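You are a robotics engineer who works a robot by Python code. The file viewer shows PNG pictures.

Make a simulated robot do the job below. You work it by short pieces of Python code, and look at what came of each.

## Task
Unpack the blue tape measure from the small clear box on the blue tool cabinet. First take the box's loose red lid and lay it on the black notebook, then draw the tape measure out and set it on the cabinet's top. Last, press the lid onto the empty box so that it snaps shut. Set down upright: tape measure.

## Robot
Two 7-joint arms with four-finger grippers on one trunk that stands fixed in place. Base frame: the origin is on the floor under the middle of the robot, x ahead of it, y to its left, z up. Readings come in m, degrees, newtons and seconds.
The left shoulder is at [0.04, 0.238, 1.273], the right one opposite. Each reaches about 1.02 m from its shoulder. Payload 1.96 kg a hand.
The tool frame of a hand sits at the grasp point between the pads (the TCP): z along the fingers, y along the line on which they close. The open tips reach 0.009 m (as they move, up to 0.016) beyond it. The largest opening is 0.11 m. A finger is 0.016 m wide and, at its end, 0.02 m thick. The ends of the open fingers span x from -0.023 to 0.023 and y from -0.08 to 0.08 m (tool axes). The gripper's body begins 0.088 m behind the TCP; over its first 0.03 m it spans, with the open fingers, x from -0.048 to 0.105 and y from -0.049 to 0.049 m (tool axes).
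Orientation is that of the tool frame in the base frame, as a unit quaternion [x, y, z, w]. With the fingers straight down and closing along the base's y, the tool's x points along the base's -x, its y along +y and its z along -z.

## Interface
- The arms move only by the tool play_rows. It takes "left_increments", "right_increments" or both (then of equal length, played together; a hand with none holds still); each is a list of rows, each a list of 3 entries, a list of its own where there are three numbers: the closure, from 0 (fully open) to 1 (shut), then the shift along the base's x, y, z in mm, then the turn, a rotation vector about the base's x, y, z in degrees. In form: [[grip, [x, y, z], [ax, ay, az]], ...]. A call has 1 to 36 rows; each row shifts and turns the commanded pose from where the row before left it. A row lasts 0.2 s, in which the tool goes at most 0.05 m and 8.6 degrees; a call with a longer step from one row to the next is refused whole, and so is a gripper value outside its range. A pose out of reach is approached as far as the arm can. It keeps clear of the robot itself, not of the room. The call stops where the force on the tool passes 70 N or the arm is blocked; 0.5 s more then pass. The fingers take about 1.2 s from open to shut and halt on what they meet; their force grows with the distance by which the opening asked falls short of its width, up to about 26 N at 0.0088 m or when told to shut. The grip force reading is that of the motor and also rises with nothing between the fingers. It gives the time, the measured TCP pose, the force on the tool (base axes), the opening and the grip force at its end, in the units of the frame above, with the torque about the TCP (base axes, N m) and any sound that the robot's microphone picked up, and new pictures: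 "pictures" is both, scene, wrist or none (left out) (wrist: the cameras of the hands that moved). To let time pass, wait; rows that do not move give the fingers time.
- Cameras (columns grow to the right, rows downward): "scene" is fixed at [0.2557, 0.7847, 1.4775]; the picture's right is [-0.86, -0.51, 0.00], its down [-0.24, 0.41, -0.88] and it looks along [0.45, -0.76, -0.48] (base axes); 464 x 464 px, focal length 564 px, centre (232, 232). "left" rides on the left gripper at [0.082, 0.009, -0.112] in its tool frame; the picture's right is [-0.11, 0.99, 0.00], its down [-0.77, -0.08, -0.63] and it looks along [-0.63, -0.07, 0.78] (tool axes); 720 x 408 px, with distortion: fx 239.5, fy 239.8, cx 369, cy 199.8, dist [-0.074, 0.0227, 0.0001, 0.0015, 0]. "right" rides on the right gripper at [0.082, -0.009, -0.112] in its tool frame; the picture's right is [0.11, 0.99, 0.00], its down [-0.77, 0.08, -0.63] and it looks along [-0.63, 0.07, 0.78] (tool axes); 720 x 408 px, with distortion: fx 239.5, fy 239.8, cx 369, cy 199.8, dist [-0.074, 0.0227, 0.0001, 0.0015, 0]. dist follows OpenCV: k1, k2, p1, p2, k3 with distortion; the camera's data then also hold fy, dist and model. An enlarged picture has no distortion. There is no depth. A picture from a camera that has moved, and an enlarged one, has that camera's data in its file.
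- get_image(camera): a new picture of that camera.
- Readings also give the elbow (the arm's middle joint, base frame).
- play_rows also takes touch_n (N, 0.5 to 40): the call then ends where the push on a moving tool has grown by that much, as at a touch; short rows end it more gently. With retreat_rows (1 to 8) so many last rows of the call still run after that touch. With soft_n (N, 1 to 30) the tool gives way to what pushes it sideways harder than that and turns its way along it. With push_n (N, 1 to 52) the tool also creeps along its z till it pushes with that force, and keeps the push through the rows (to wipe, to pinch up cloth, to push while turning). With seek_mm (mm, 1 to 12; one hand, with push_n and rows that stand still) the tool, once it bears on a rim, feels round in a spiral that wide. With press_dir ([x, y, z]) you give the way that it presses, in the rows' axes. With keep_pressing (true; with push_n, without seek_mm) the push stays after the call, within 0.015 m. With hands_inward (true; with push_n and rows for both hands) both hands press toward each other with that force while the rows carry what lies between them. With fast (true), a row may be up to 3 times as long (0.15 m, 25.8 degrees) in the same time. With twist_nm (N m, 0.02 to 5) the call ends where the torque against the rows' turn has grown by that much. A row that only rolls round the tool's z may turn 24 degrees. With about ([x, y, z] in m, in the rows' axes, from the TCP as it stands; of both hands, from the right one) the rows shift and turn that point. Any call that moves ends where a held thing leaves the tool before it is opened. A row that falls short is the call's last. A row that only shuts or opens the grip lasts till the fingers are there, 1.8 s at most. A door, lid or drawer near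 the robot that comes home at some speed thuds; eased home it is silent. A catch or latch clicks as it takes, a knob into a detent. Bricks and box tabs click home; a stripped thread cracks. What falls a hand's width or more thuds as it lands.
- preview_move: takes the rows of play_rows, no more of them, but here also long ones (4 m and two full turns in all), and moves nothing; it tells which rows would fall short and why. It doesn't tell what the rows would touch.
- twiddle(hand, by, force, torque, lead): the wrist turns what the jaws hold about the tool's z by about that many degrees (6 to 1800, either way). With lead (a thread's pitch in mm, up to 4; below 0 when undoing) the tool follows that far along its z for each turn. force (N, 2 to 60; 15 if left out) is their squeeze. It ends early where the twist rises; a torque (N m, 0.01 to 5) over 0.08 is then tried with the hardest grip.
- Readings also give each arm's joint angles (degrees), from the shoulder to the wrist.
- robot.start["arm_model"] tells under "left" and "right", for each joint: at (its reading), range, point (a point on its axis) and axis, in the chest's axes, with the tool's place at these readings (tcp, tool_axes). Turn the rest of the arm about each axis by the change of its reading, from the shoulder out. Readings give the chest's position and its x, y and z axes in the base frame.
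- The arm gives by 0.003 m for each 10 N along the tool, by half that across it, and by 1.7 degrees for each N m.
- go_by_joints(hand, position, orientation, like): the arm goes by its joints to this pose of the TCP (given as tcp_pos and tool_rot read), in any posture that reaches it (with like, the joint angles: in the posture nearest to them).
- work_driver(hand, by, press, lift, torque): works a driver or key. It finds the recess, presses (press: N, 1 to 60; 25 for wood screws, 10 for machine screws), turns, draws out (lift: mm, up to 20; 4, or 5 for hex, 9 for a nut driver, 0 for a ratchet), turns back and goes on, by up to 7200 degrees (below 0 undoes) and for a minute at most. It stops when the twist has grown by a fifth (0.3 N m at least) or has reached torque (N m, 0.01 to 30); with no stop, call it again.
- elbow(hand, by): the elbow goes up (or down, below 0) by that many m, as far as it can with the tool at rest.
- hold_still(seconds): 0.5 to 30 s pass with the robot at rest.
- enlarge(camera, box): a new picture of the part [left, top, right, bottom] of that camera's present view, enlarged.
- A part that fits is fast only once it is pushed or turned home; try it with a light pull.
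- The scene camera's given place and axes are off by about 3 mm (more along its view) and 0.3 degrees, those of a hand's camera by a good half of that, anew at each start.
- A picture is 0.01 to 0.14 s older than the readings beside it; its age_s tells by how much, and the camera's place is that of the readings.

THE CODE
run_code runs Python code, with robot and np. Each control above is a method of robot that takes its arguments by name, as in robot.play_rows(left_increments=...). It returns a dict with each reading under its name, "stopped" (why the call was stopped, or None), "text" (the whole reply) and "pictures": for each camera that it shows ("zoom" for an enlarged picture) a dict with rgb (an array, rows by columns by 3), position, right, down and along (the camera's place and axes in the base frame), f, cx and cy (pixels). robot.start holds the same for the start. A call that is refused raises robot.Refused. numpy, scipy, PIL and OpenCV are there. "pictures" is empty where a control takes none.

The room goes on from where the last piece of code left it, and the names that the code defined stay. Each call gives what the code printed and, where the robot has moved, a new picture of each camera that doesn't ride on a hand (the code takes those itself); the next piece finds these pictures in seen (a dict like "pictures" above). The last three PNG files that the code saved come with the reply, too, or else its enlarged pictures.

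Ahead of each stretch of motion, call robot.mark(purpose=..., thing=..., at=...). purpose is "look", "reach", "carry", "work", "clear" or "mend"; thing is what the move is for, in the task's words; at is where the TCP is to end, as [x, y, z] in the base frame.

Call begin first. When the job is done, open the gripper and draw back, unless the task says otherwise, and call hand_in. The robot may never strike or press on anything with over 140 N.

Request:
begin()

```text
The code runs in /workdir/runs/start0.
time: 0.0
left_tcp_pos: [0.6011, 0.4313, 1.3099]
left_tool_rot: [-0.079, 0.997, 0.001, 0.001]
left_force: [-0.5, -0.2, 0.9]
left_ft_torque: [-0.04, 0.02, 0.0]
left_gripper_width: 0.1101
left_finger_force: 0.0
left_joint angles: [106.9, -16.0, 75.7, 79.8, 19.4, 144.1, 63.6]
left_elbow: [0.4502, 0.1474, 1.4093]
right_tcp_pos: [0.5077, -0.1455, 1.2251]
right_tool_rot: [-0.077, 0.997, 0.002, 0.0]
right_force: [0.1, 0.6, 0.4]
right_ft_torque: [-0.02, 0.01, 0.02]
right_gripper_width: 0.11
right_finger_force: 0.1
right_joint angles: [113.5, 35.6, -93.3, 110.4, -106.0, 113.9, -151.5]
right_elbow: [0.3866, -0.47, 1.4234]
chest position: [-0.0004, -0.0, 1.2729]
chest axes: [[1.0, 0.0, 0.0], [0.0, 1.0, 0.0], [0.0, 0.0, 1.0]]
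at 0 s; pictures: scene
```

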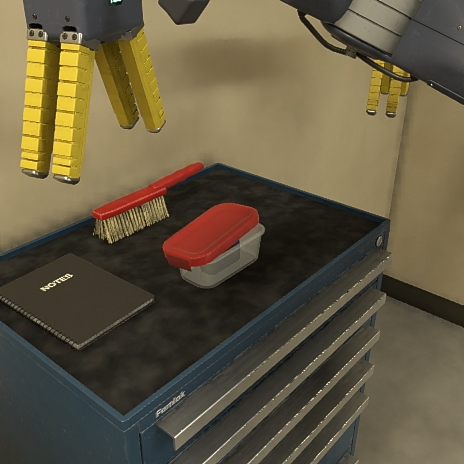

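```python
from PIL import Image
import cv2, json
print(robot.start.keys())
print(robot.start['text'])
def save(p,name,scale=1):
    im=Image.fromarray(np.asarray(p['rgb']).astype(np.uint8))
    if scale!=1: im=im.resize((int(im.width*scale),int(im.height*scale)),Image.LANCZOS)
    im.save(name)
S=robot.start['pictures']['scene']
print({k:v for k,v in S.items() if k!='rgb'})
z=robot.enlarge(camera='scene',box=[150,185,280,315]); Z1=z['pictures']['zoom']; print({k:v for k,v in Z1.items() if k!='rgb'}, Z1['rgb'].shape)
save(Z1,'z1.png',2)
L=robot.get_image(camera='left')['pictures']['left']; R=robot.get_image(camera='right')['pictures']['right']
print({k:v for k,v in L.items() if k!='rgb'})
save(L,'l.png',1.5); save(R,'r.png',1.5)
print(robot.start['arm_model'])
```

```text
dict_keys(['stopped', 'text', 'time', 'left_tcp_pos', 'left_tool_rot', 'left_force', 'left_ft_torque', 'left_gripper_width', 'left_finger_force', 'left_joint angles', 'left_elbow', 'right_tcp_pos', 'right_tool_rot', 'right_force', 'right_ft_torque', 'right_gripper_width', 'right_finger_force', 'right_joint angles', 'right_elbow', 'chest position', 'chest axes', 'pictures', 'arm_model'])
time: 0.0
left_tcp_pos: [0.6011, 0.4313, 1.3099]
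left_tool_rot: [-0.079, 0.997, 0.001, 0.001]
left_force: [-0.5, -0.2, 0.9]
left_ft_torque: [-0.04, 0.02, 0.0]
left_gripper_width: 0.1101
left_finger_force: 0.0
left_joint angles: [106.9, -16.0, 75.7, 79.8, 19.4, 144.1, 63.6]
left_elbow: [0.4502, 0.1474, 1.4093]
right_tcp_pos: [0.5077, -0.1455, 1.2251]
right_tool_rot: [-0.077, 0.997, 0.002, 0.0]
right_force: [0.1, 0.6, 0.4]
right_ft_torque: [-0.02, 0.01, 0.02]
right_gripper_width: 0.11
right_finger_force: 0.1
right_joint angles: [113.5, 35.6, -93.3, 110.4, -106.0, 113.9, -151.5]
right_elbow: [0.3866, -0.47, 1.4234]
chest position: [-0.0004, -0.0, 1.2729]
chest axes: [[1.0, 0.0, 0.0], [0.0, 1.0, 0.0], [0.0, 0.0, 1.0]]
{'position': array([0.2557, 0.7847, 1.4775]), 'right': array([-0.8591, -0.5119,  0.    ]), 'down': array([-0.2439,  0.4094, -0.8791]), 'along': array([ 0.45  , -0.7552, -0.4766]), 'f': 563.6, 'cx': 232.0, 'cy': 232.0, 'age_s': 0.061}
{'position': array([0.2557, 0.7847, 1.4775]), 'right': array([-0.8591, -0.5119,  0.    ]), 'down': array([-0.2439,  0.4094, -0.8791]), 'along': array([ 0.45  , -0.7552, -0.4766]), 'f': 2011.7, 'cx': 292.7, 'cy': 167.8, 'age_s': 0.061} (464, 464, 3)
{'position': array([0.5171, 0.4255, 1.4213]), 'right': array([-0.0496,  0.9988,  0.001 ]), 'down': array([0.7757, 0.0378, 0.6299]), 'along': array([ 0.6291,  0.032 , -0.7767]), 'f': 239.5, 'cx': 369.0, 'cy': 199.8, 'fy': 239.8, 'dist': array([-0.074 ,  0.0227,  0.0001,  0.0015,  0.    ]), 'model': 'radial', 'age_s': 0.026}
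{'left': {'at': [106.89, -16.0, 75.68, 79.76, 19.38, 144.14, 63.57], 'range': [[-66.0, 170.0], [-23.0, 147.0], [-147.0, 147.0], [2.0, 144.0], [-164.0, 164.0], [-164.0, 164.0], [-172.0, 172.0]], 'point': [[0.04, 0.1611, 0.0], [0.04, 0.2383, 0.0], [0.1621, 0.2017, 0.0371], [0.4531, 0.1471, 0.134], [0.5198, 0.228, 0.1807], [0.6002, 0.4307, 0.2645], [0.6003, 0.4307, 0.2095]], 'axis': [[0.0, -1.0, 0.0], [-0.2905, 0.0, 0.9569], [-0.9198, 0.2757, -0.2793], [-0.3467, -0.2377, 0.9073], [-0.3443, -0.8676, -0.3588], [-0.7061, -0.5026, 0.4988], [-0.0012, -0.0011, 1.0]], 'slides': [False, False, False, False, False, False, False], 'tcp': [0.6005, 0.4309, 0.0366], 'tool_axes': [[-0.9877, -0.1567, -0.0013], [-0.1566, 0.9877, 0.0009], [0.0012, 0.0011, -1.0]]}, 'right': {'at': [113.5, 35.59, -93.3, 110.44, -105.98, 113.88, -151.52], 'range': [[-66.0, 170.0], [-23.0, 147.0], [-147.0, 147.0], [2.0, 144.0], [-164.0, 164.0], [-164.0, 164.0], [-172.0, 172.0]], 'point': [[0.04, -0.1611, 0.0], [0.04, -0.2383, 0.0], [0.139, -0.3156, 0.0431], [0.3884, -0.469, 0.1494], [0.4465, -0.3717, 0.1675], [0.5073, -0.1465, 0.1803], [0.5073, -0.1464, 0.1253]], 'axis': [[0.0, -1.0, 0.0], [0.3988, 0.0, -0.917], [0.7458, -0.5819, 0.3243], [-0.3675, 0.0468, 0.9289], [0.2602, 0.964, 0.0544], [-0.5256, 0.6889, -0.4992], [-0.0003, 0.0012, -1.0]], 'slides': [False, False, False, False, False, False, False], 'tcp': [0.5073, -0.1462, -0.0476], 'tool_axes': [[-0.988, -0.1542, 0.0001], [-0.1542, 0.988, 0.0012], [-0.0003, 0.0012, -1.0]]}}
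at 0 s; pictures: z1.png, l.png, r.png
```

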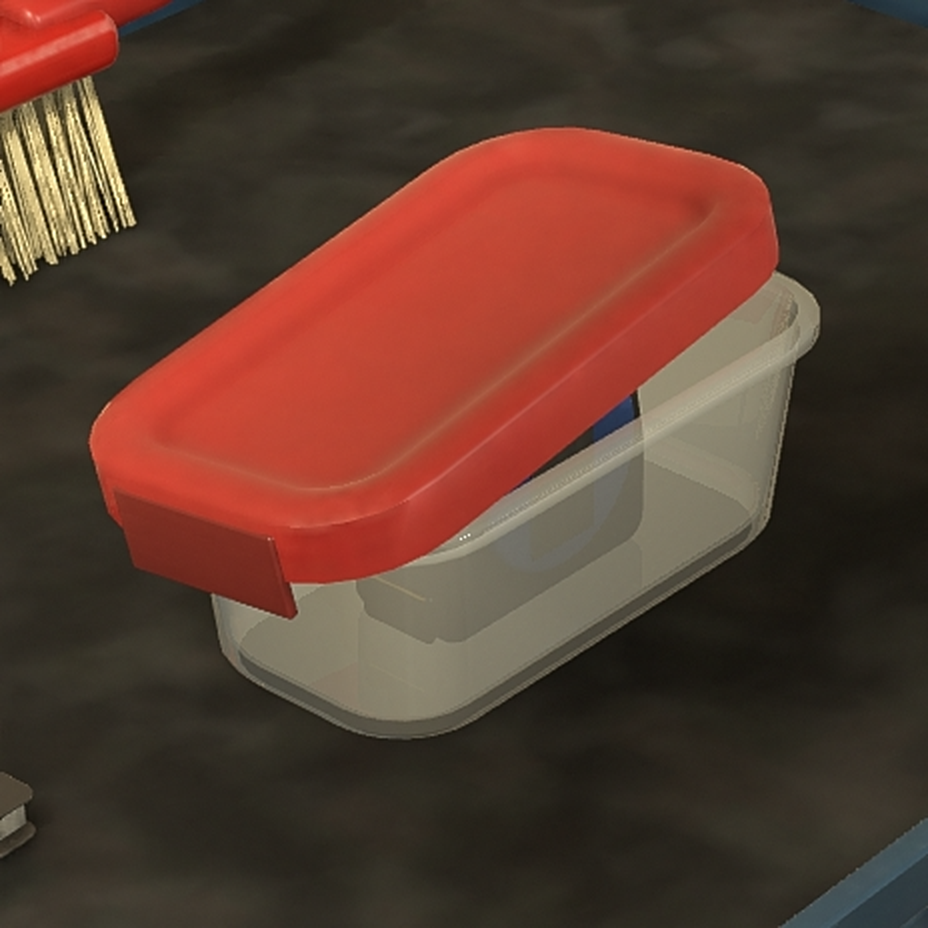

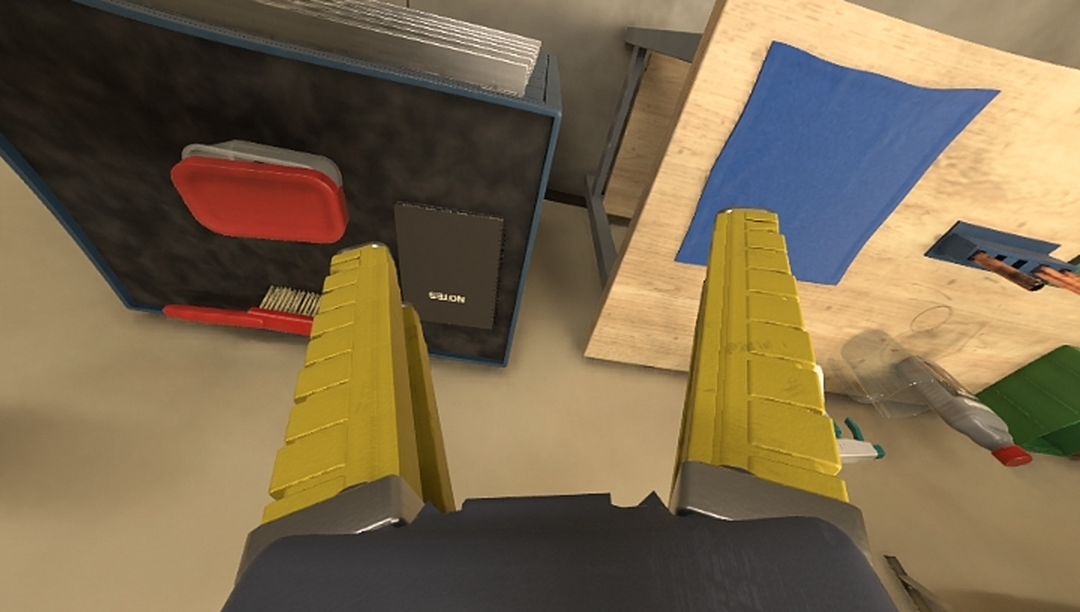

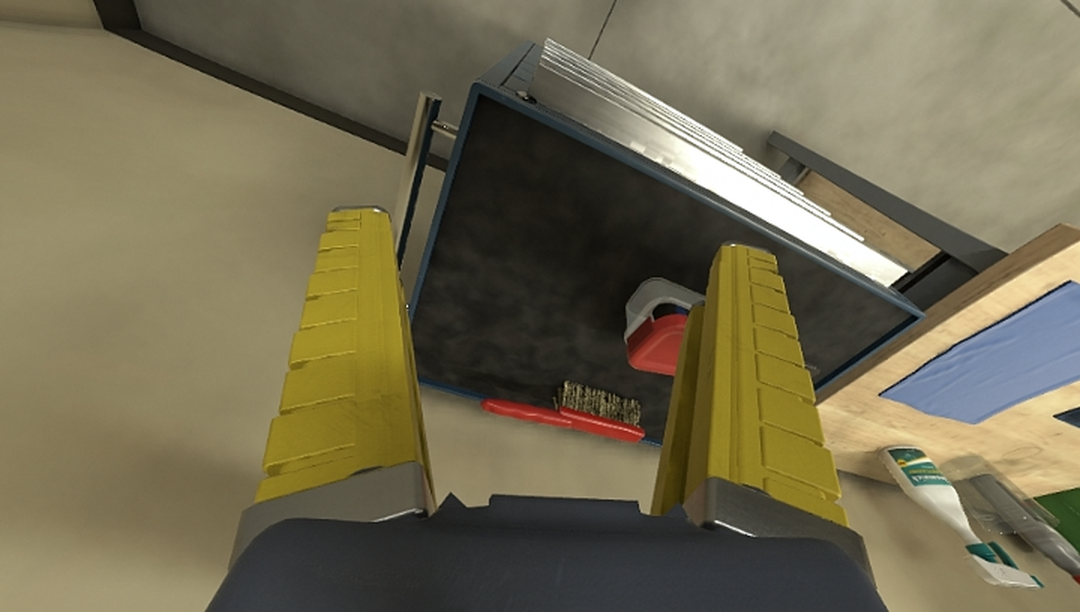

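```python
def zoom(cam,box):
    return robot.enlarge(camera=cam,box=box)['pictures']['zoom']
ZL=zoom('left',[100,75,250,185]); print(ZL['rgb'].shape,{k:v for k,v in ZL.items() if k!='rgb'})
ZR=zoom('right',[400,170,490,260]); print(ZR['rgb'].shape,{k:v for k,v in ZR.items() if k!='rgb'})
save(ZL,'zl.png',1.5); save(ZR,'zr.png',1.5); save(S,'s.png',2)
```

```text
(411, 720, 3) {'position': array([0.5171, 0.4255, 1.4213]), 'right': array([-0.0496,  0.9988,  0.001 ]), 'down': array([0.7757, 0.0378, 0.6299]), 'along': array([ 0.6291,  0.032 , -0.7767]), 'f': 834.3, 'cx': 1073.0, 'cy': 463.9, 'age_s': 0.026}
(411, 720, 3) {'position': array([ 0.4281, -0.1684,  1.3393]), 'right': array([-2.586e-01,  9.660e-01,  2.000e-04]), 'down': array([0.7506, 0.2008, 0.6295]), 'along': array([ 0.6081,  0.163 , -0.7769]), 'f': 1074.6, 'cx': 13.4, 'cy': 136.0, 'age_s': 0.04}
at 0 s; pictures: zl.png, zr.png, s.png
```

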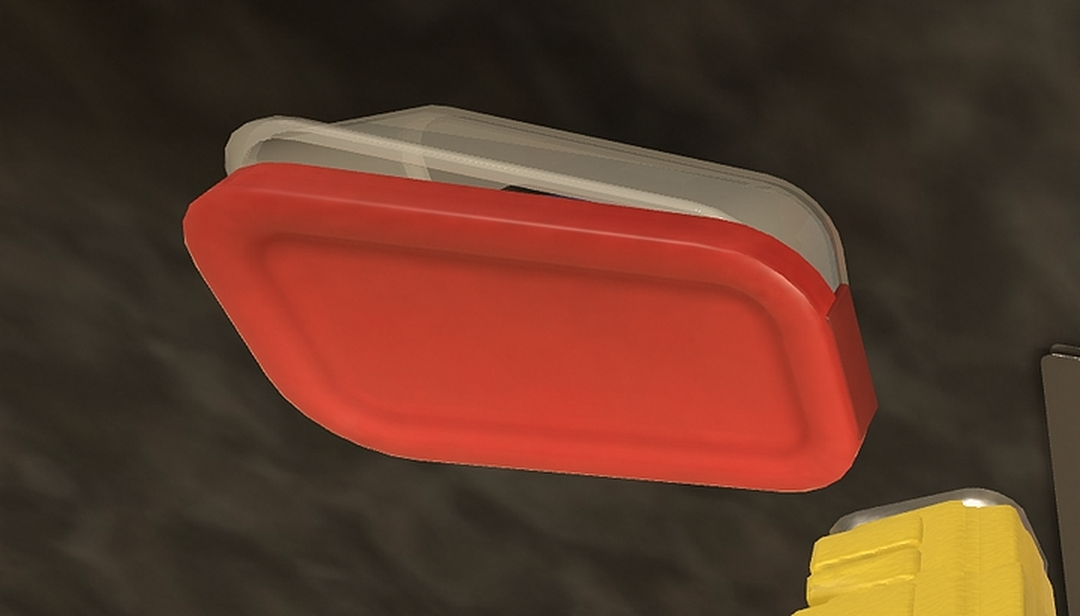

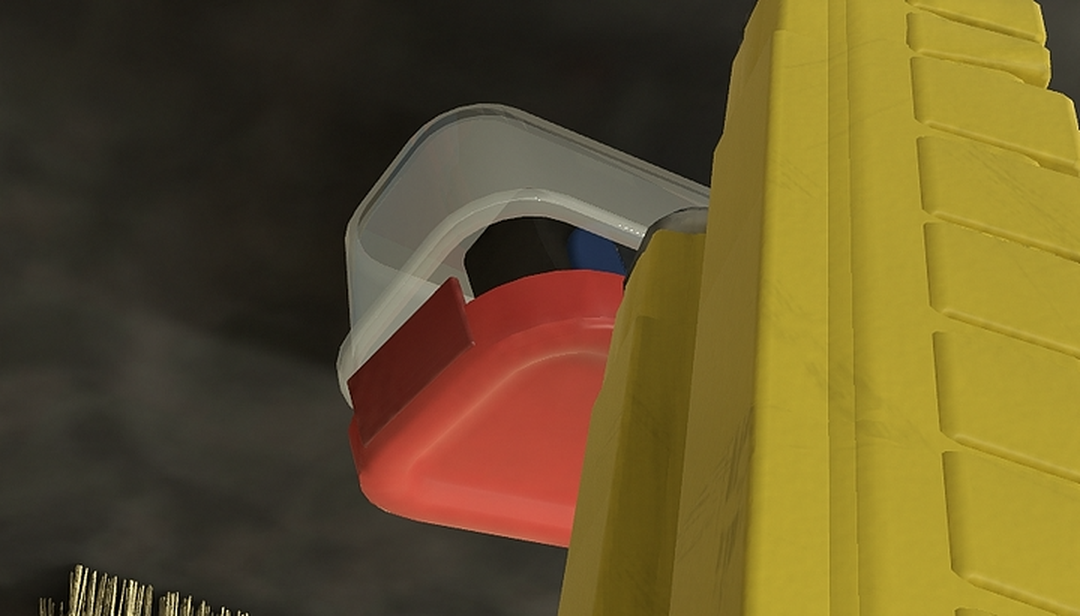

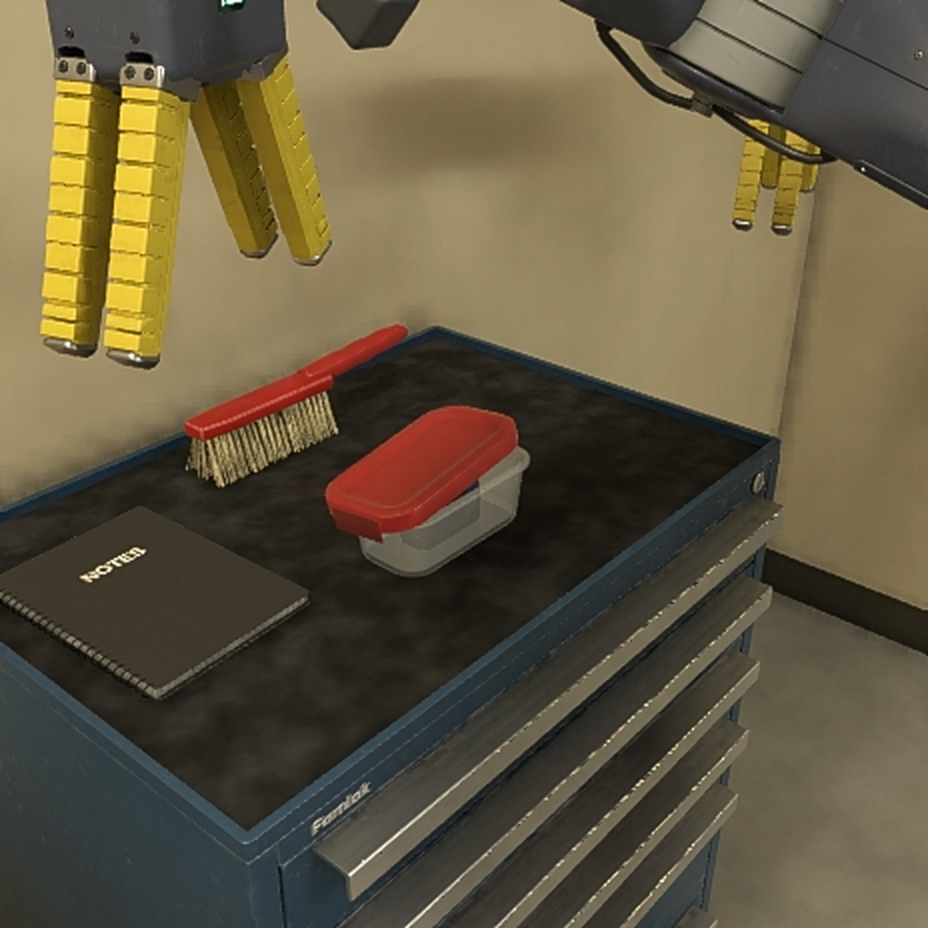

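```python
from scipy.spatial.transform import Rotation as Rot
from scipy.optimize import least_squares
def ray(p,uv):
    u,v=uv
    if 'dist' in p and p['dist'] is not None:
        K=np.array([[p['f'],0,p['cx']],[0,p.get('fy',p['f']),p['cy']],[0,0,1.]])
        x,y=cv2.undistortPointsIter(np.array([[[u,v]]],float),K,np.array(p['dist'],float),None,None,(3,100,1e-9))[0,0]
    else:
        x=(u-p['cx'])/p['f']; y=(v-p['cy'])/p['f']
    d=x*np.array(p['right'])+y*np.array(p['down'])+np.array(p['along'])
    return np.array(p['position']),d/np.linalg.norm(d)
def proj(p,P):
    P=np.atleast_2d(P)-p['position']
    M=np.array([p['right'],p['down'],p['along']]).T
    c=P@np.linalg.inv(M).T
    x=c[:,0]/c[:,2]; y=c[:,1]/c[:,2]
    if 'dist' in p and p['dist'] is not None:
        k1,k2,p1,p2,k3=p['dist']; r2=x*x+y*y; k=1+k1*r2+k2*r2**2+k3*r2**3
        x,y=x*k+2*p1*x*y+p2*(r2+2*x*x), y*k+p1*(r2+2*y*y)+2*p2*x*y
    return np.c_[x*p['f']+p['cx'], y*p.get('fy',p['f'])+p['cy']]
def tri(*obs):
    A=np.zeros((3,3)); b=np.zeros(3); rs=[]
    for p,uv in obs:
        o,d=ray(p,uv); M=np.eye(3)-np.outer(d,d); A+=M; b+=M@o; rs.append((o,M))
    X=np.linalg.solve(A,b)
    return X.round(4),[round(float(np.linalg.norm(M@(X-o)))*1000,1) for o,M in rs]
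def onz(p,uv,z):
    o,d=ray(p,uv); return (o+d*(z-o[2])/d[2]).round(4)
a=np.array
print('cab FL corner',tri((S,a([247,845])/2),(L,a([561,113])/1.5),(R,a([925,315])/1.5)))
print('cab FR corner',tri((S,a([779,439])/2),(R,a([474,82])/1.5)))
print('cab BR corner',tri((S,a([436,326])/2),(L,a([128,308])/1.5)))
print('nb',tri((S,a([309,592])/2),(L,a([395,203])/1.5)))
print('nb',tri((S,a([160,690])/2),(L,a([503,219])/1.5)))
print('tab top near',tri((Z1,a([274,539])/2),(ZL,a([828,317])/1.5)))
print('tab bot near',tri((Z1,a([293,617])/2),(ZL,a([848,286])/1.5)))
print('tab bot far',tri((Z1,a([134,567])/2),(ZL,a([877,406])/1.5)))
print('tab top far',tri((Z1,a([114,491])/2),(ZL,a([860,440])/1.5)))
ZL2=zoom('left',[230,115,370,235]); save(ZL2,'zl2.png',1.5)
Z2=zoom('scene',[0,220,165,385]); save(Z2,'z2.png',2)
Z3=zoom('scene',[190,215,270,295]); save(Z3,'z3.png',2)
```

```text
cab FL corner (array([0.6072, 0.4407, 0.9663]), [1.6, 1.9, 0.6])
cab FR corner (array([ 0.4935, -0.2262,  0.9681]), [2.1, 2.1])
cab BR corner (array([ 0.928 , -0.2828,  0.9819]), [2.4, 2.4])
nb (array([0.7264, 0.2246, 0.9728]), [2.7, 2.7])
nb (array([0.7451, 0.3686, 0.9704]), [1.9, 1.9])
tab top near (array([0.6929, 0.1792, 1.0243]), [1.7, 1.7])
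tab bot near (array([0.6904, 0.177 , 1.004 ]), [1.7, 1.7])
tab bot far (array([0.7391, 0.1687, 0.9968]), [2.4, 2.4])
tab top far (array([0.7423, 0.1704, 1.0166]), [2.2, 2.2])
at 0 s; pictures: zl2.png, z2.png, z3.png
```

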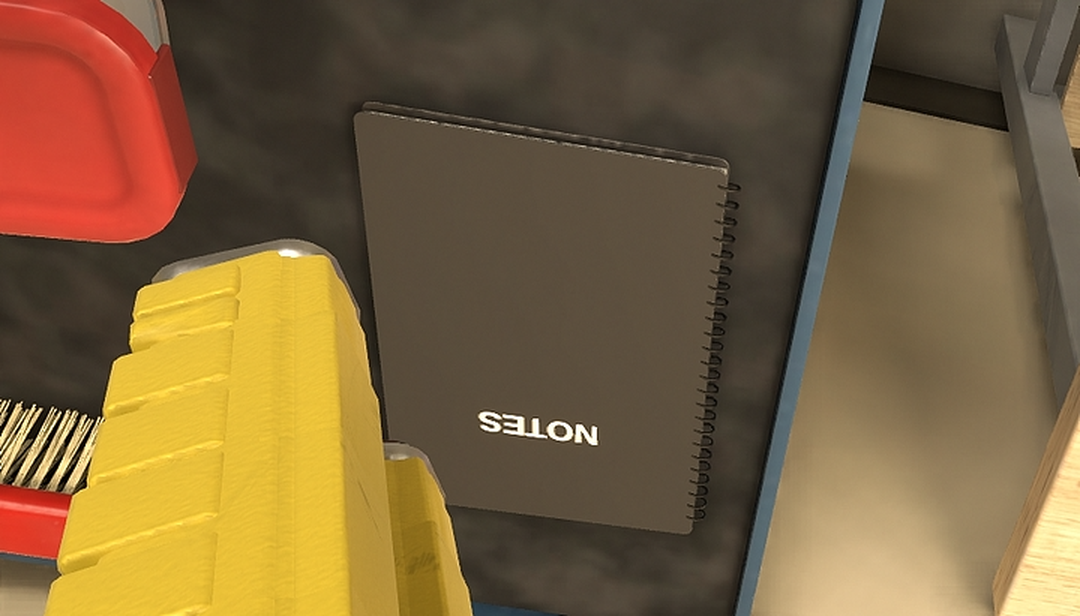

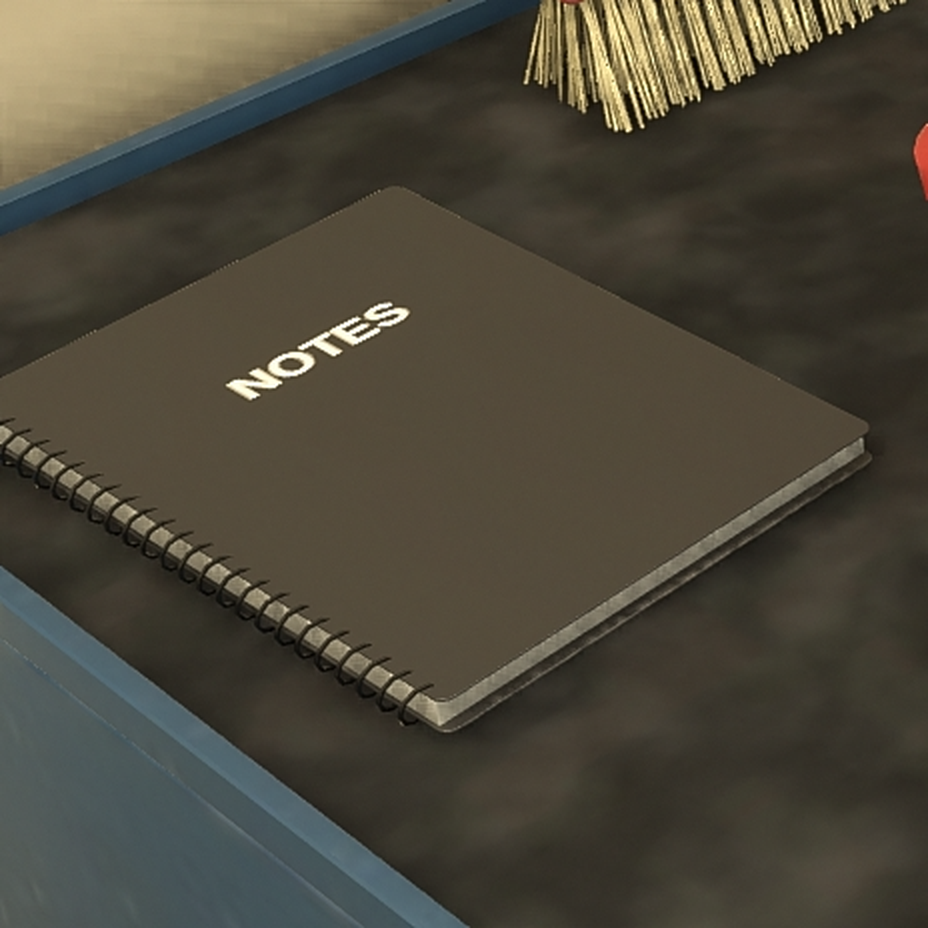

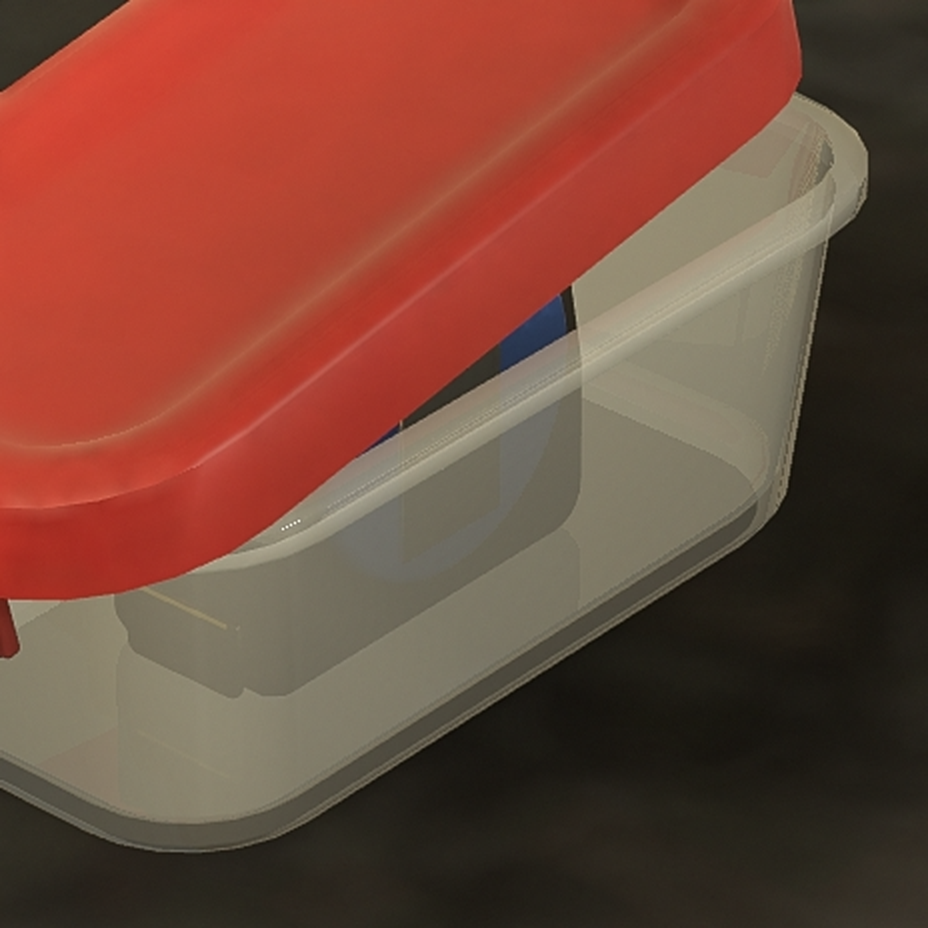

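```python
def redmask(p):
    im=cv2.GaussianBlur(np.asarray(p['rgb']).astype(np.float32),(0,0),0.6)
    r,g,b=im[...,0],im[...,1],im[...,2]
    m=((r>1.7*g)&(r>55)).astype(np.uint8)
    return m
def bigcontour(m,pt):
    n,lab=cv2.connectedComponents(m); k=lab[int(pt[1]),int(pt[0])]
    cs,_=cv2.findContours((lab==k).astype(np.uint8),cv2.RETR_EXTERNAL,cv2.CHAIN_APPROX_NONE)
    return max(cs,key=len)[:,0,:].astype(float)+0.5
def rrect(A,B,r,z,n=7):
    pts=[]
    for sx,sy,a0 in [(1,1,0),(-1,1,90),(-1,-1,180),(1,-1,270)]:
        t=np.radians(a0+np.linspace(0,90,n))
        pts.append(np.c_[sx*(B-r)+r*np.cos(t), sy*(A-r)+r*np.sin(t), np.full(n,z)])
    return np.vstack(pts)   # x short, y long
from scipy.spatial import ConvexHull
def sdf_hull(P,Q):
    H=P[ConvexHull(P).vertices]
    return sdf_poly(H,Q)
def sdf_poly(H,Q,signed=True):
    A_=H; B_=np.roll(H,-1,0); E=B_-A_
    D=Q[:,None,:]-A_[None]
    t=np.clip((D*E).sum(-1)/np.maximum((E*E).sum(-1),1e-12),0,1)
    d=np.linalg.norm(D-t[...,None]*E,axis=-1).min(1)
    cr=E[None,:,0]*D[...,1]-E[None,:,1]*D[...,0]
    ins=(cr>=-1e-9).all(1)|(cr<=1e-9).all(1)
    return np.where(ins,-d,d)
def lidparts(sh):
    A,B,r,h,bev,tw,tt,tb,tk=sh
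    body=np.vstack([rrect(A,B,r,-h),rrect(A,B,r,-bev),rrect(A-bev,B-bev,r-bev,0)])
    tabs=[a([[x,s*y,z] for x in(-tw,tw) for y in (A,A+tk) for z in (-tt,-tb)]) for s in (1,-1)]
    return [body]+tabs
def adj(p,e):
    q=dict(p); Rr=Rot.from_rotvec(e[3:6]).as_matrix()
    q['position']=p['position']+e[:3]
    for k in('right','down','along'): q[k]=Rr@p[k]
    return q
c1=bigcontour(redmask(Z1),(220,170))[::4]
c2=bigcontour(redmask(ZL),(350,220))[::4]
c3=bigcontour(redmask(ZR),(330,280)); 
c3=c3[c3[:,0]<(620-(c3[:,1]*1.5-280)*0.22-8)/1.5][::3]
def lidR(v): return Rot.from_euler('ZXY',v,degrees=True).as_matrix()
pairs=[((S,a([247,845])/2),(L,a([561,113])/1.5)),
 ((Z2,a([251,399])/2),(ZL2,a([597,427])/1.5)),((Z2,a([227,385])/2),(ZL2,a([597,446])/1.5)),
 ((Z2,a([867,428])/2),(ZL2,a([356,114])/1.5)),((Z2,a([446,701])/2),(ZL2,a([725,171])/1.5))]
def res(x):
    pos=x[:3]; Rm=lidR(x[3:6]); sh=x[6:15]; eS=x[15:21]; eL=x[21:27]; eR=x[27:33]
    out=[]
    parts=[q@Rm.T+pos for q in lidparts(sh)]
    for p,c,e in((Z1,c1,eS),(ZL,c2,eL),(ZR,c3,eR)):
        q=adj(p,e)
        d=np.min([sdf_hull(proj(q,P),c) for P in parts],axis=0)+0.5
        out.append(d*0.5)
    A,B,r,h,bev,tw,tt,tb,tk=sh
    T=lambda v:a(v)@Rm.T+pos
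    for p,e,v,uv in[(Z1,eS,[-tw,A+tk,-tt],a([272,540])/2),(ZL,eL,[-tw,A+tk,-tt],a([829,318])/1.5),(ZR,eR,[-tw,-A-tk,-tt],a([470,346])/1.5),(Z1,eS,[tw,A+tk,-tt],a([114,492])/2)]:
        out.append((proj(adj(p,e),T(v))[0]-uv)*0.7)
    for (p1,u1),(p2,u2) in pairs:
        o1,d1=ray(adj(p1,eS),u1);o2,d2=ray(adj(p2,eL),u2); n=np.cross(d1,d2); out.append([(o2-o1)@n/np.linalg.norm(n)/0.001])
    out+= [eS/a([.003]*3+[.0052]*3)*1.5,eL/a([.0018]*3+[.003]*3)*1.5,eR/a([.0018]*3+[.003]*3)*1.5]
    return np.concatenate(out)
x0=np.r_[0.705,0.095,1.04,-10,-8,8, .085,.05,.025,.016,.002,.025,.003,.023,.002,np.zeros(18)]
sol=least_squares(res,x0,x_scale=np.r_[[.001]*3,[1]*3,[.001]*9,[.001]*18],loss='soft_l1',diff_step=None)
x=sol.x; np.set_printoptions(precision=4,suppress=True)
print(sol.cost,x[:6],x[6:15],x[15:21],x[21:27],x[27:],sep='\n')
def overlay(p,polys,name,sc=2):
    im=cv2.resize(np.asarray(p['rgb']).astype(np.uint8),None,fx=sc,fy=sc,interpolation=cv2.INTER_CUBIC).copy()
    for P in polys:
        uv=proj(p,P)*sc-0.5
        cv2.polylines(im,[np.round(uv*16).astype(np.int32)],True,(0,255,255),1,cv2.LINE_AA,4)
    Image.fromarray(im).save(name)
def lidlines(pos,Rm,sh):
    A,B,r,h,bev,tw,tt,tb,tk=sh
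    ls=[rrect(A,B,r,-h),rrect(A,B,r,-bev)]+[a([[-tw,s*(A+tk),-tt],[tw,s*(A+tk),-tt],[tw,s*(A+tk),-tb],[-tw,s*(A+tk),-tb]]) for s in(1,-1)]
    return [l@Rm.T+pos for l in ls]
ll=lidlines(x[:3],lidR(x[3:6]),x[6:15])
overlay(adj(Z1,x[15:21]),ll,'o1.png');overlay(adj(ZL,x[21:27]),ll,'o2.png',1.5);overlay(adj(ZR,x[27:33]),ll,'o3.png',1.5)
```

```text
39.02536762702349
[ 0.7064  0.0936  1.0387 -8.189  -7.945   7.8776]
[0.0844 0.049  0.0285 0.0179 0.0023 0.0253 0.0061 0.0271 0.0007]
[ 0.0021 -0.0012 -0.0004 -0.0018  0.0046 -0.0008]
[ 0.0003  0.0009  0.      0.0008 -0.0006  0.0025]
[-0.0011 -0.0004  0.0001  0.0001 -0.0005  0.0002]
at 0 s; pictures: o1.png, o2.png, o3.png
```

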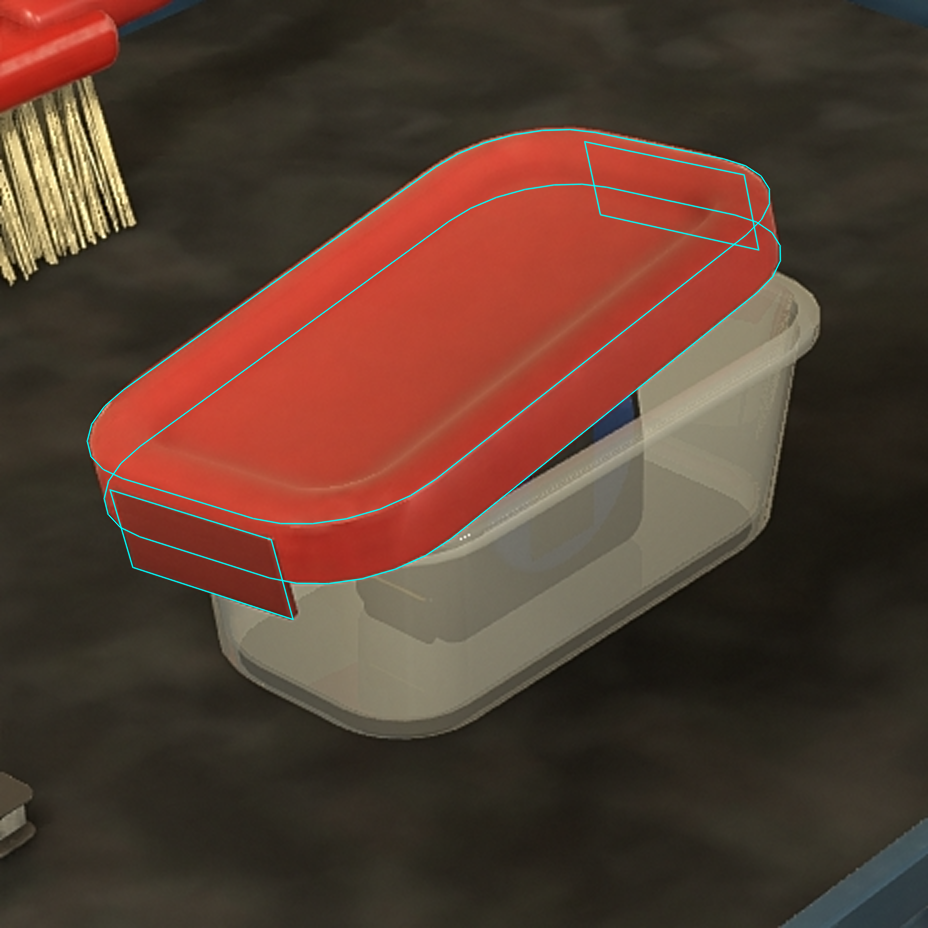

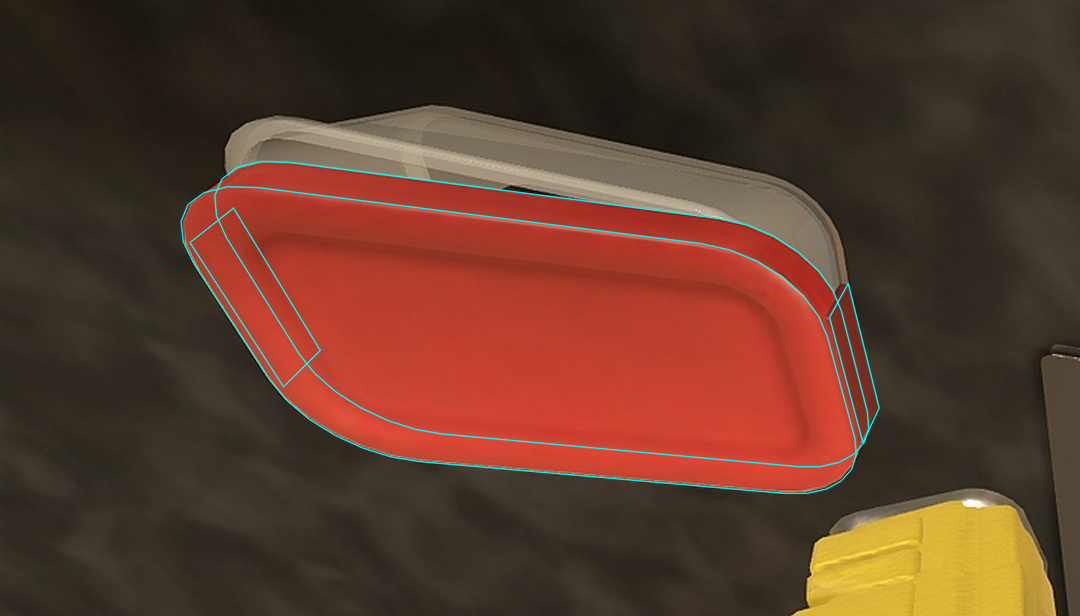

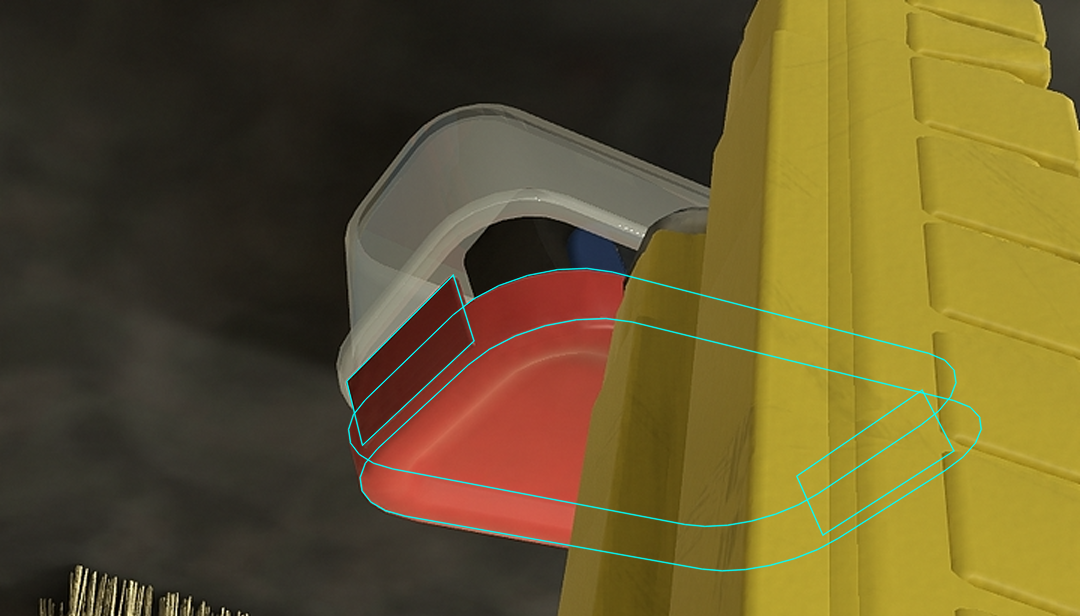

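```python
LID0=x.copy(); sh=x[6:15].copy(); eS=x[15:21].copy(); eL=x[21:27].copy(); eR=x[27:33].copy()
cS=lambda p:adj(p,eS); cL0=lambda p:adj(p,eL); cR0=lambda p:adj(p,eR)
for (p1,u1),(p2,u2) in pairs: print(tri((cS(p1),u1),(cL0(p2),u2)))
print('nb bottom',tri((cS(Z2),a([448,732])/2),(cL0(ZL2),a([727,161])/1.5)),tri((cS(Z2),a([871,458])/2),(cL0(ZL2),a([365,103])/1.5)))
zn=0.971
print([onz(cS(Z2),a(u)/2,zn) for u in([875,428],[446,706],[396,182])],[onz(cL0(ZL2),a(u)/1.5,zn) for u in([354,111],[728,169],[692,535])])
Z4=zoom('scene',[10,15,180,195]); 
st=robot.start
Rt=Rot.from_quat(st['left_tool_rot']).as_matrix(); pt=a(st['left_tcp_pos'])
overlay(cS(Z4),[a([[-.023,-.055,0],[.023,-.055,0],[.023,.055,0],[-.023,.055,0]])@Rt.T+pt, a([[.023,-.08,.009],[.023,.08,.009],[.023,.049,-.088],[.023,-.049,-.088]])@Rt.T+pt],'z4.png')
# box rough fit
def boxparts(b):
    bx,by,yaw,z0,zr,Af,Bf,rf,ft,Ab,Bb,rb=b
    Rm=lidR([yaw,0,0]); c=a([bx,by,0])
    return [q@Rm.T+c for q in(rrect(Af,Bf,rf,zr),rrect(Af,Bf,rf,zr-ft),rrect(Ab,Bb,rb,z0))]
fl=[(cS(Z1),a([[782,273],[805,286],[819,305],[820,330],[808,350]])/2),(cL0(ZL),a([[226,170],[225,148],[232,132],[250,121],[278,116],[305,119]])/1.5),(cR0(ZR),a([[338,360],[340,390],[350,405],[345,340]])/1.5)]
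bt=[(cS(Z1),a([[245,679],[290,706],[340,729],[400,739],[450,731],[520,692],[650,613],[745,555]])/2),(cL0(ZL),a([[435,105],[500,117],[600,139],[700,161],[770,177],[805,194]])/1.5),(cR0(ZR),a([[360,203],[400,152],[440,115],[480,103],[520,110],[600,141],[700,182]])/1.5)]
def rb_(b):
    P=boxparts(b); o=[]
    for p,c in fl: o.append(sdf_hull(proj(p,np.vstack(P[:2])),c))
    for p,c in bt: o.append(sdf_hull(proj(p,P[2]),c))
    o.append([(b[5]-0.0815)/0.001,(b[6]-0.046)/0.001,(b[7]-0.026)/0.002,(b[8]-0.005)/0.002,((b[5]-b[9])-(b[6]-b[10]))/0.001,(b[3]-0.961)/0.002])
    return np.concatenate(o)
sb=least_squares(rb_,[0.70,0.09,-8,0.961,1.02,.0815,.046,.026,.005,.07,.035,.02],x_scale=[.001,.001,1]+[.001]*9)
print(sb.cost,sb.x); BOX0=sb.x
overlay(cS(Z1),boxparts(sb.x),'o1.png');overlay(cR0(ZR),boxparts(sb.x),'o3.png',1.5)
```

```text
(array([0.6069, 0.4404, 0.9656]), [0.1, 0.1])
(array([0.8835, 0.302 , 0.9717]), [0.2, 0.2])
(array([0.8949, 0.3007, 0.9717]), [0.1, 0.1])
(array([0.7288, 0.2229, 0.9705]), [0.4, 0.4])
(array([0.7456, 0.3685, 0.9709]), [0.0, 0.0])
nb bottom (array([0.7465, 0.3683, 0.9606]), [0.3, 0.3]) (array([0.7282, 0.2231, 0.9607]), [0.2, 0.2])
[array([0.7268, 0.2224, 0.971 ]), array([0.7442, 0.37  , 0.971 ]), array([0.9366, 0.1935, 0.971 ])] [array([0.727 , 0.2224, 0.971 ]), array([0.7446, 0.3698, 0.971 ]), array([0.9535, 0.3435, 0.971 ])]
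8.239992394597055 [  0.6957   0.0828 -10.4976   0.9611   1.0197   0.0815   0.0453   0.0257
   0.0037   0.0718   0.036    0.0233]
at 0 s; pictures: z4.png, o1.png, o3.png
```

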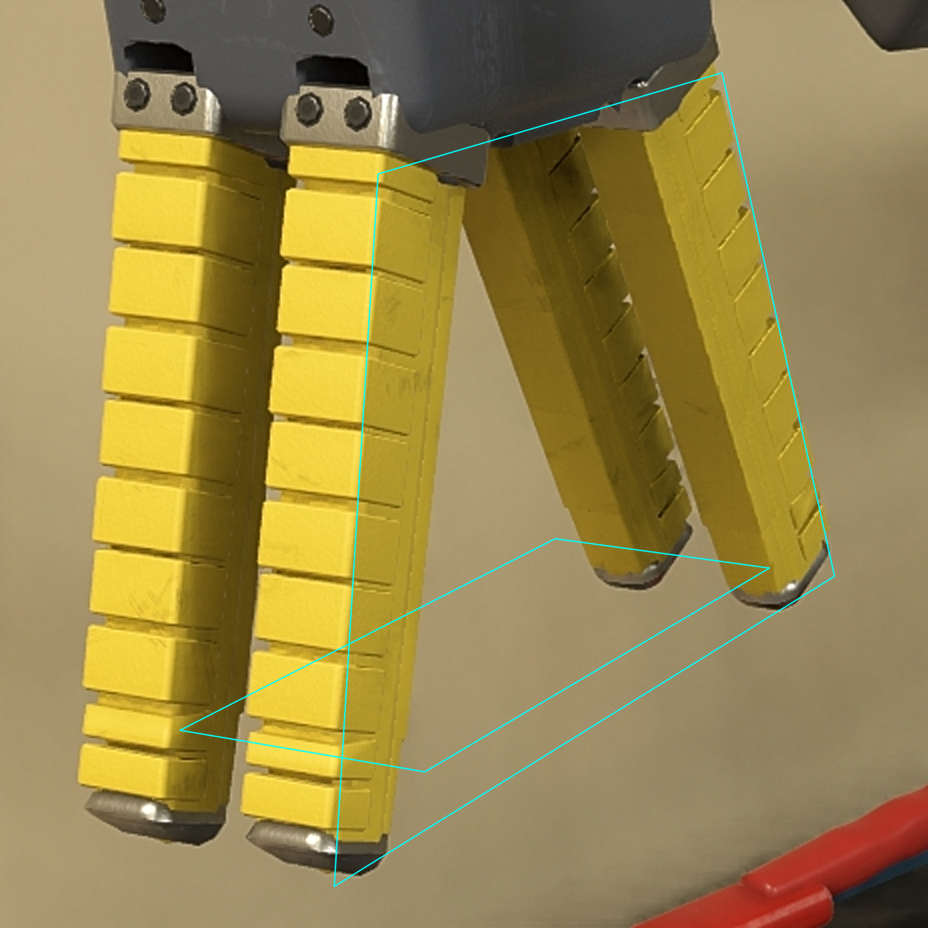

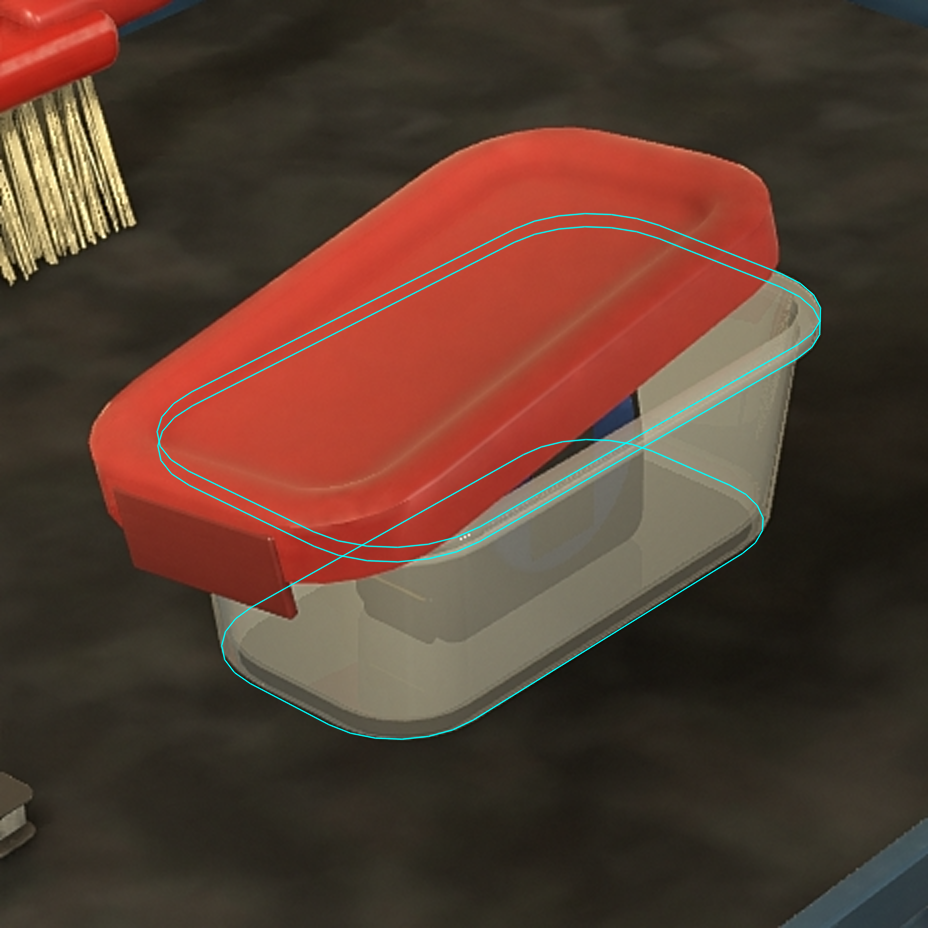

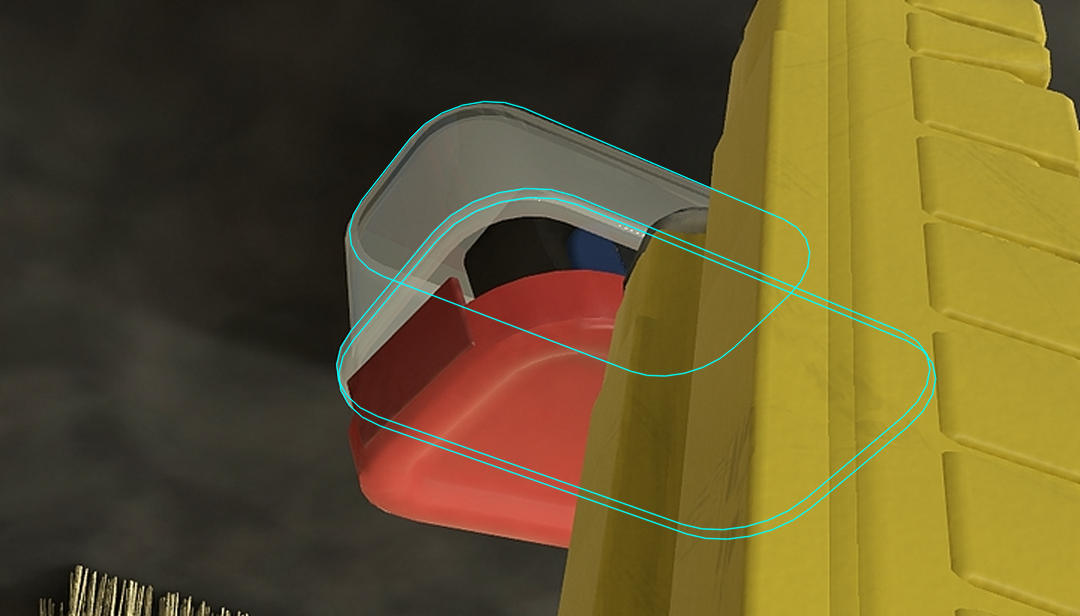

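```python
from scipy.spatial.transform import Slerp
state=dict(robot.start)
def pose(h): return a(state[h+'_tcp_pos'],float),Rot.from_quat(state[h+'_tool_rot'])
def toolR(Rl,s):
    # tool z = -lid z ; tool x = s*lid y
    z=-Rl[:,2]; xx=s*Rl[:,1]; return Rot.from_matrix(np.c_[xx,np.cross(z,xx),z])
def longrows(p,R_,wps,g=0):
    rows=[]
    for q,Q in wps:
        rows.append([g,list(map(float,(a(q)-p)*1000)),list(map(float,(Q*R_.inv()).as_rotvec(degrees=True)))]); p,R_=a(q),Q
    return rows
Rl=lidR(LID0[3:6]); pl=LID0[:3]
for s in(1,-1):
    G=toolR(Rl,s); pg=pl-0.004*Rl[:,2]
    N=toolR(lidR([-7.5+90,0,0]),1)
    B=toolR(lidR([-10.5,0,0]),s)
    p,R_=pose('left')
    r=robot.preview_move(left_increments=longrows(p,R_,[(pg+0.06*Rl[:,2],G),(pg,G),(pg+[0,0,.05],G),([.82,.285,1.04],N),([.82,.285,.994],N),([.83,.284,.994],N),([.84,.283,.994],N),([.85,.283,.994],N),([.696,.083,1.06],B),([.696,.083,1.02],B)]))
    print(s,N.as_matrix()[:,0],r)
```

```text
1 [-0.9914  0.1305  0.    ] {'stopped': None, 'text': "left hand would fall short: row 1, 2, 3, 4, 6, 7, 8, 9, 10 (row 1: the arm would meet the robot's body; short by 0.126 m and 33.0 degrees; another posture of the arm reaches the last pose)", 'left hand would fall short': "row 1, 2, 3, 4, 6, 7, 8, 9, 10 (row 1: the arm would meet the robot's body; short by 0.126 m and 33.0 degrees; another posture of the arm reaches the last pose)", 'pictures': {}}
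-1 [-0.9914  0.1305  0.    ] {'stopped': None, 'text': "left hand would fall short: row 1, 2, 3, 4, 6, 7, 8, 9, 10 (row 1: the arm would meet the robot's body; short by 0.192 m and 34.0 degrees; another posture of the arm reaches the last pose)", 'left hand would fall short': "row 1, 2, 3, 4, 6, 7, 8, 9, 10 (row 1: the arm would meet the robot's body; short by 0.192 m and 34.0 degrees; another posture of the arm reaches the last pose)", 'pictures': {}}
at 0 s; pictures: scene
```

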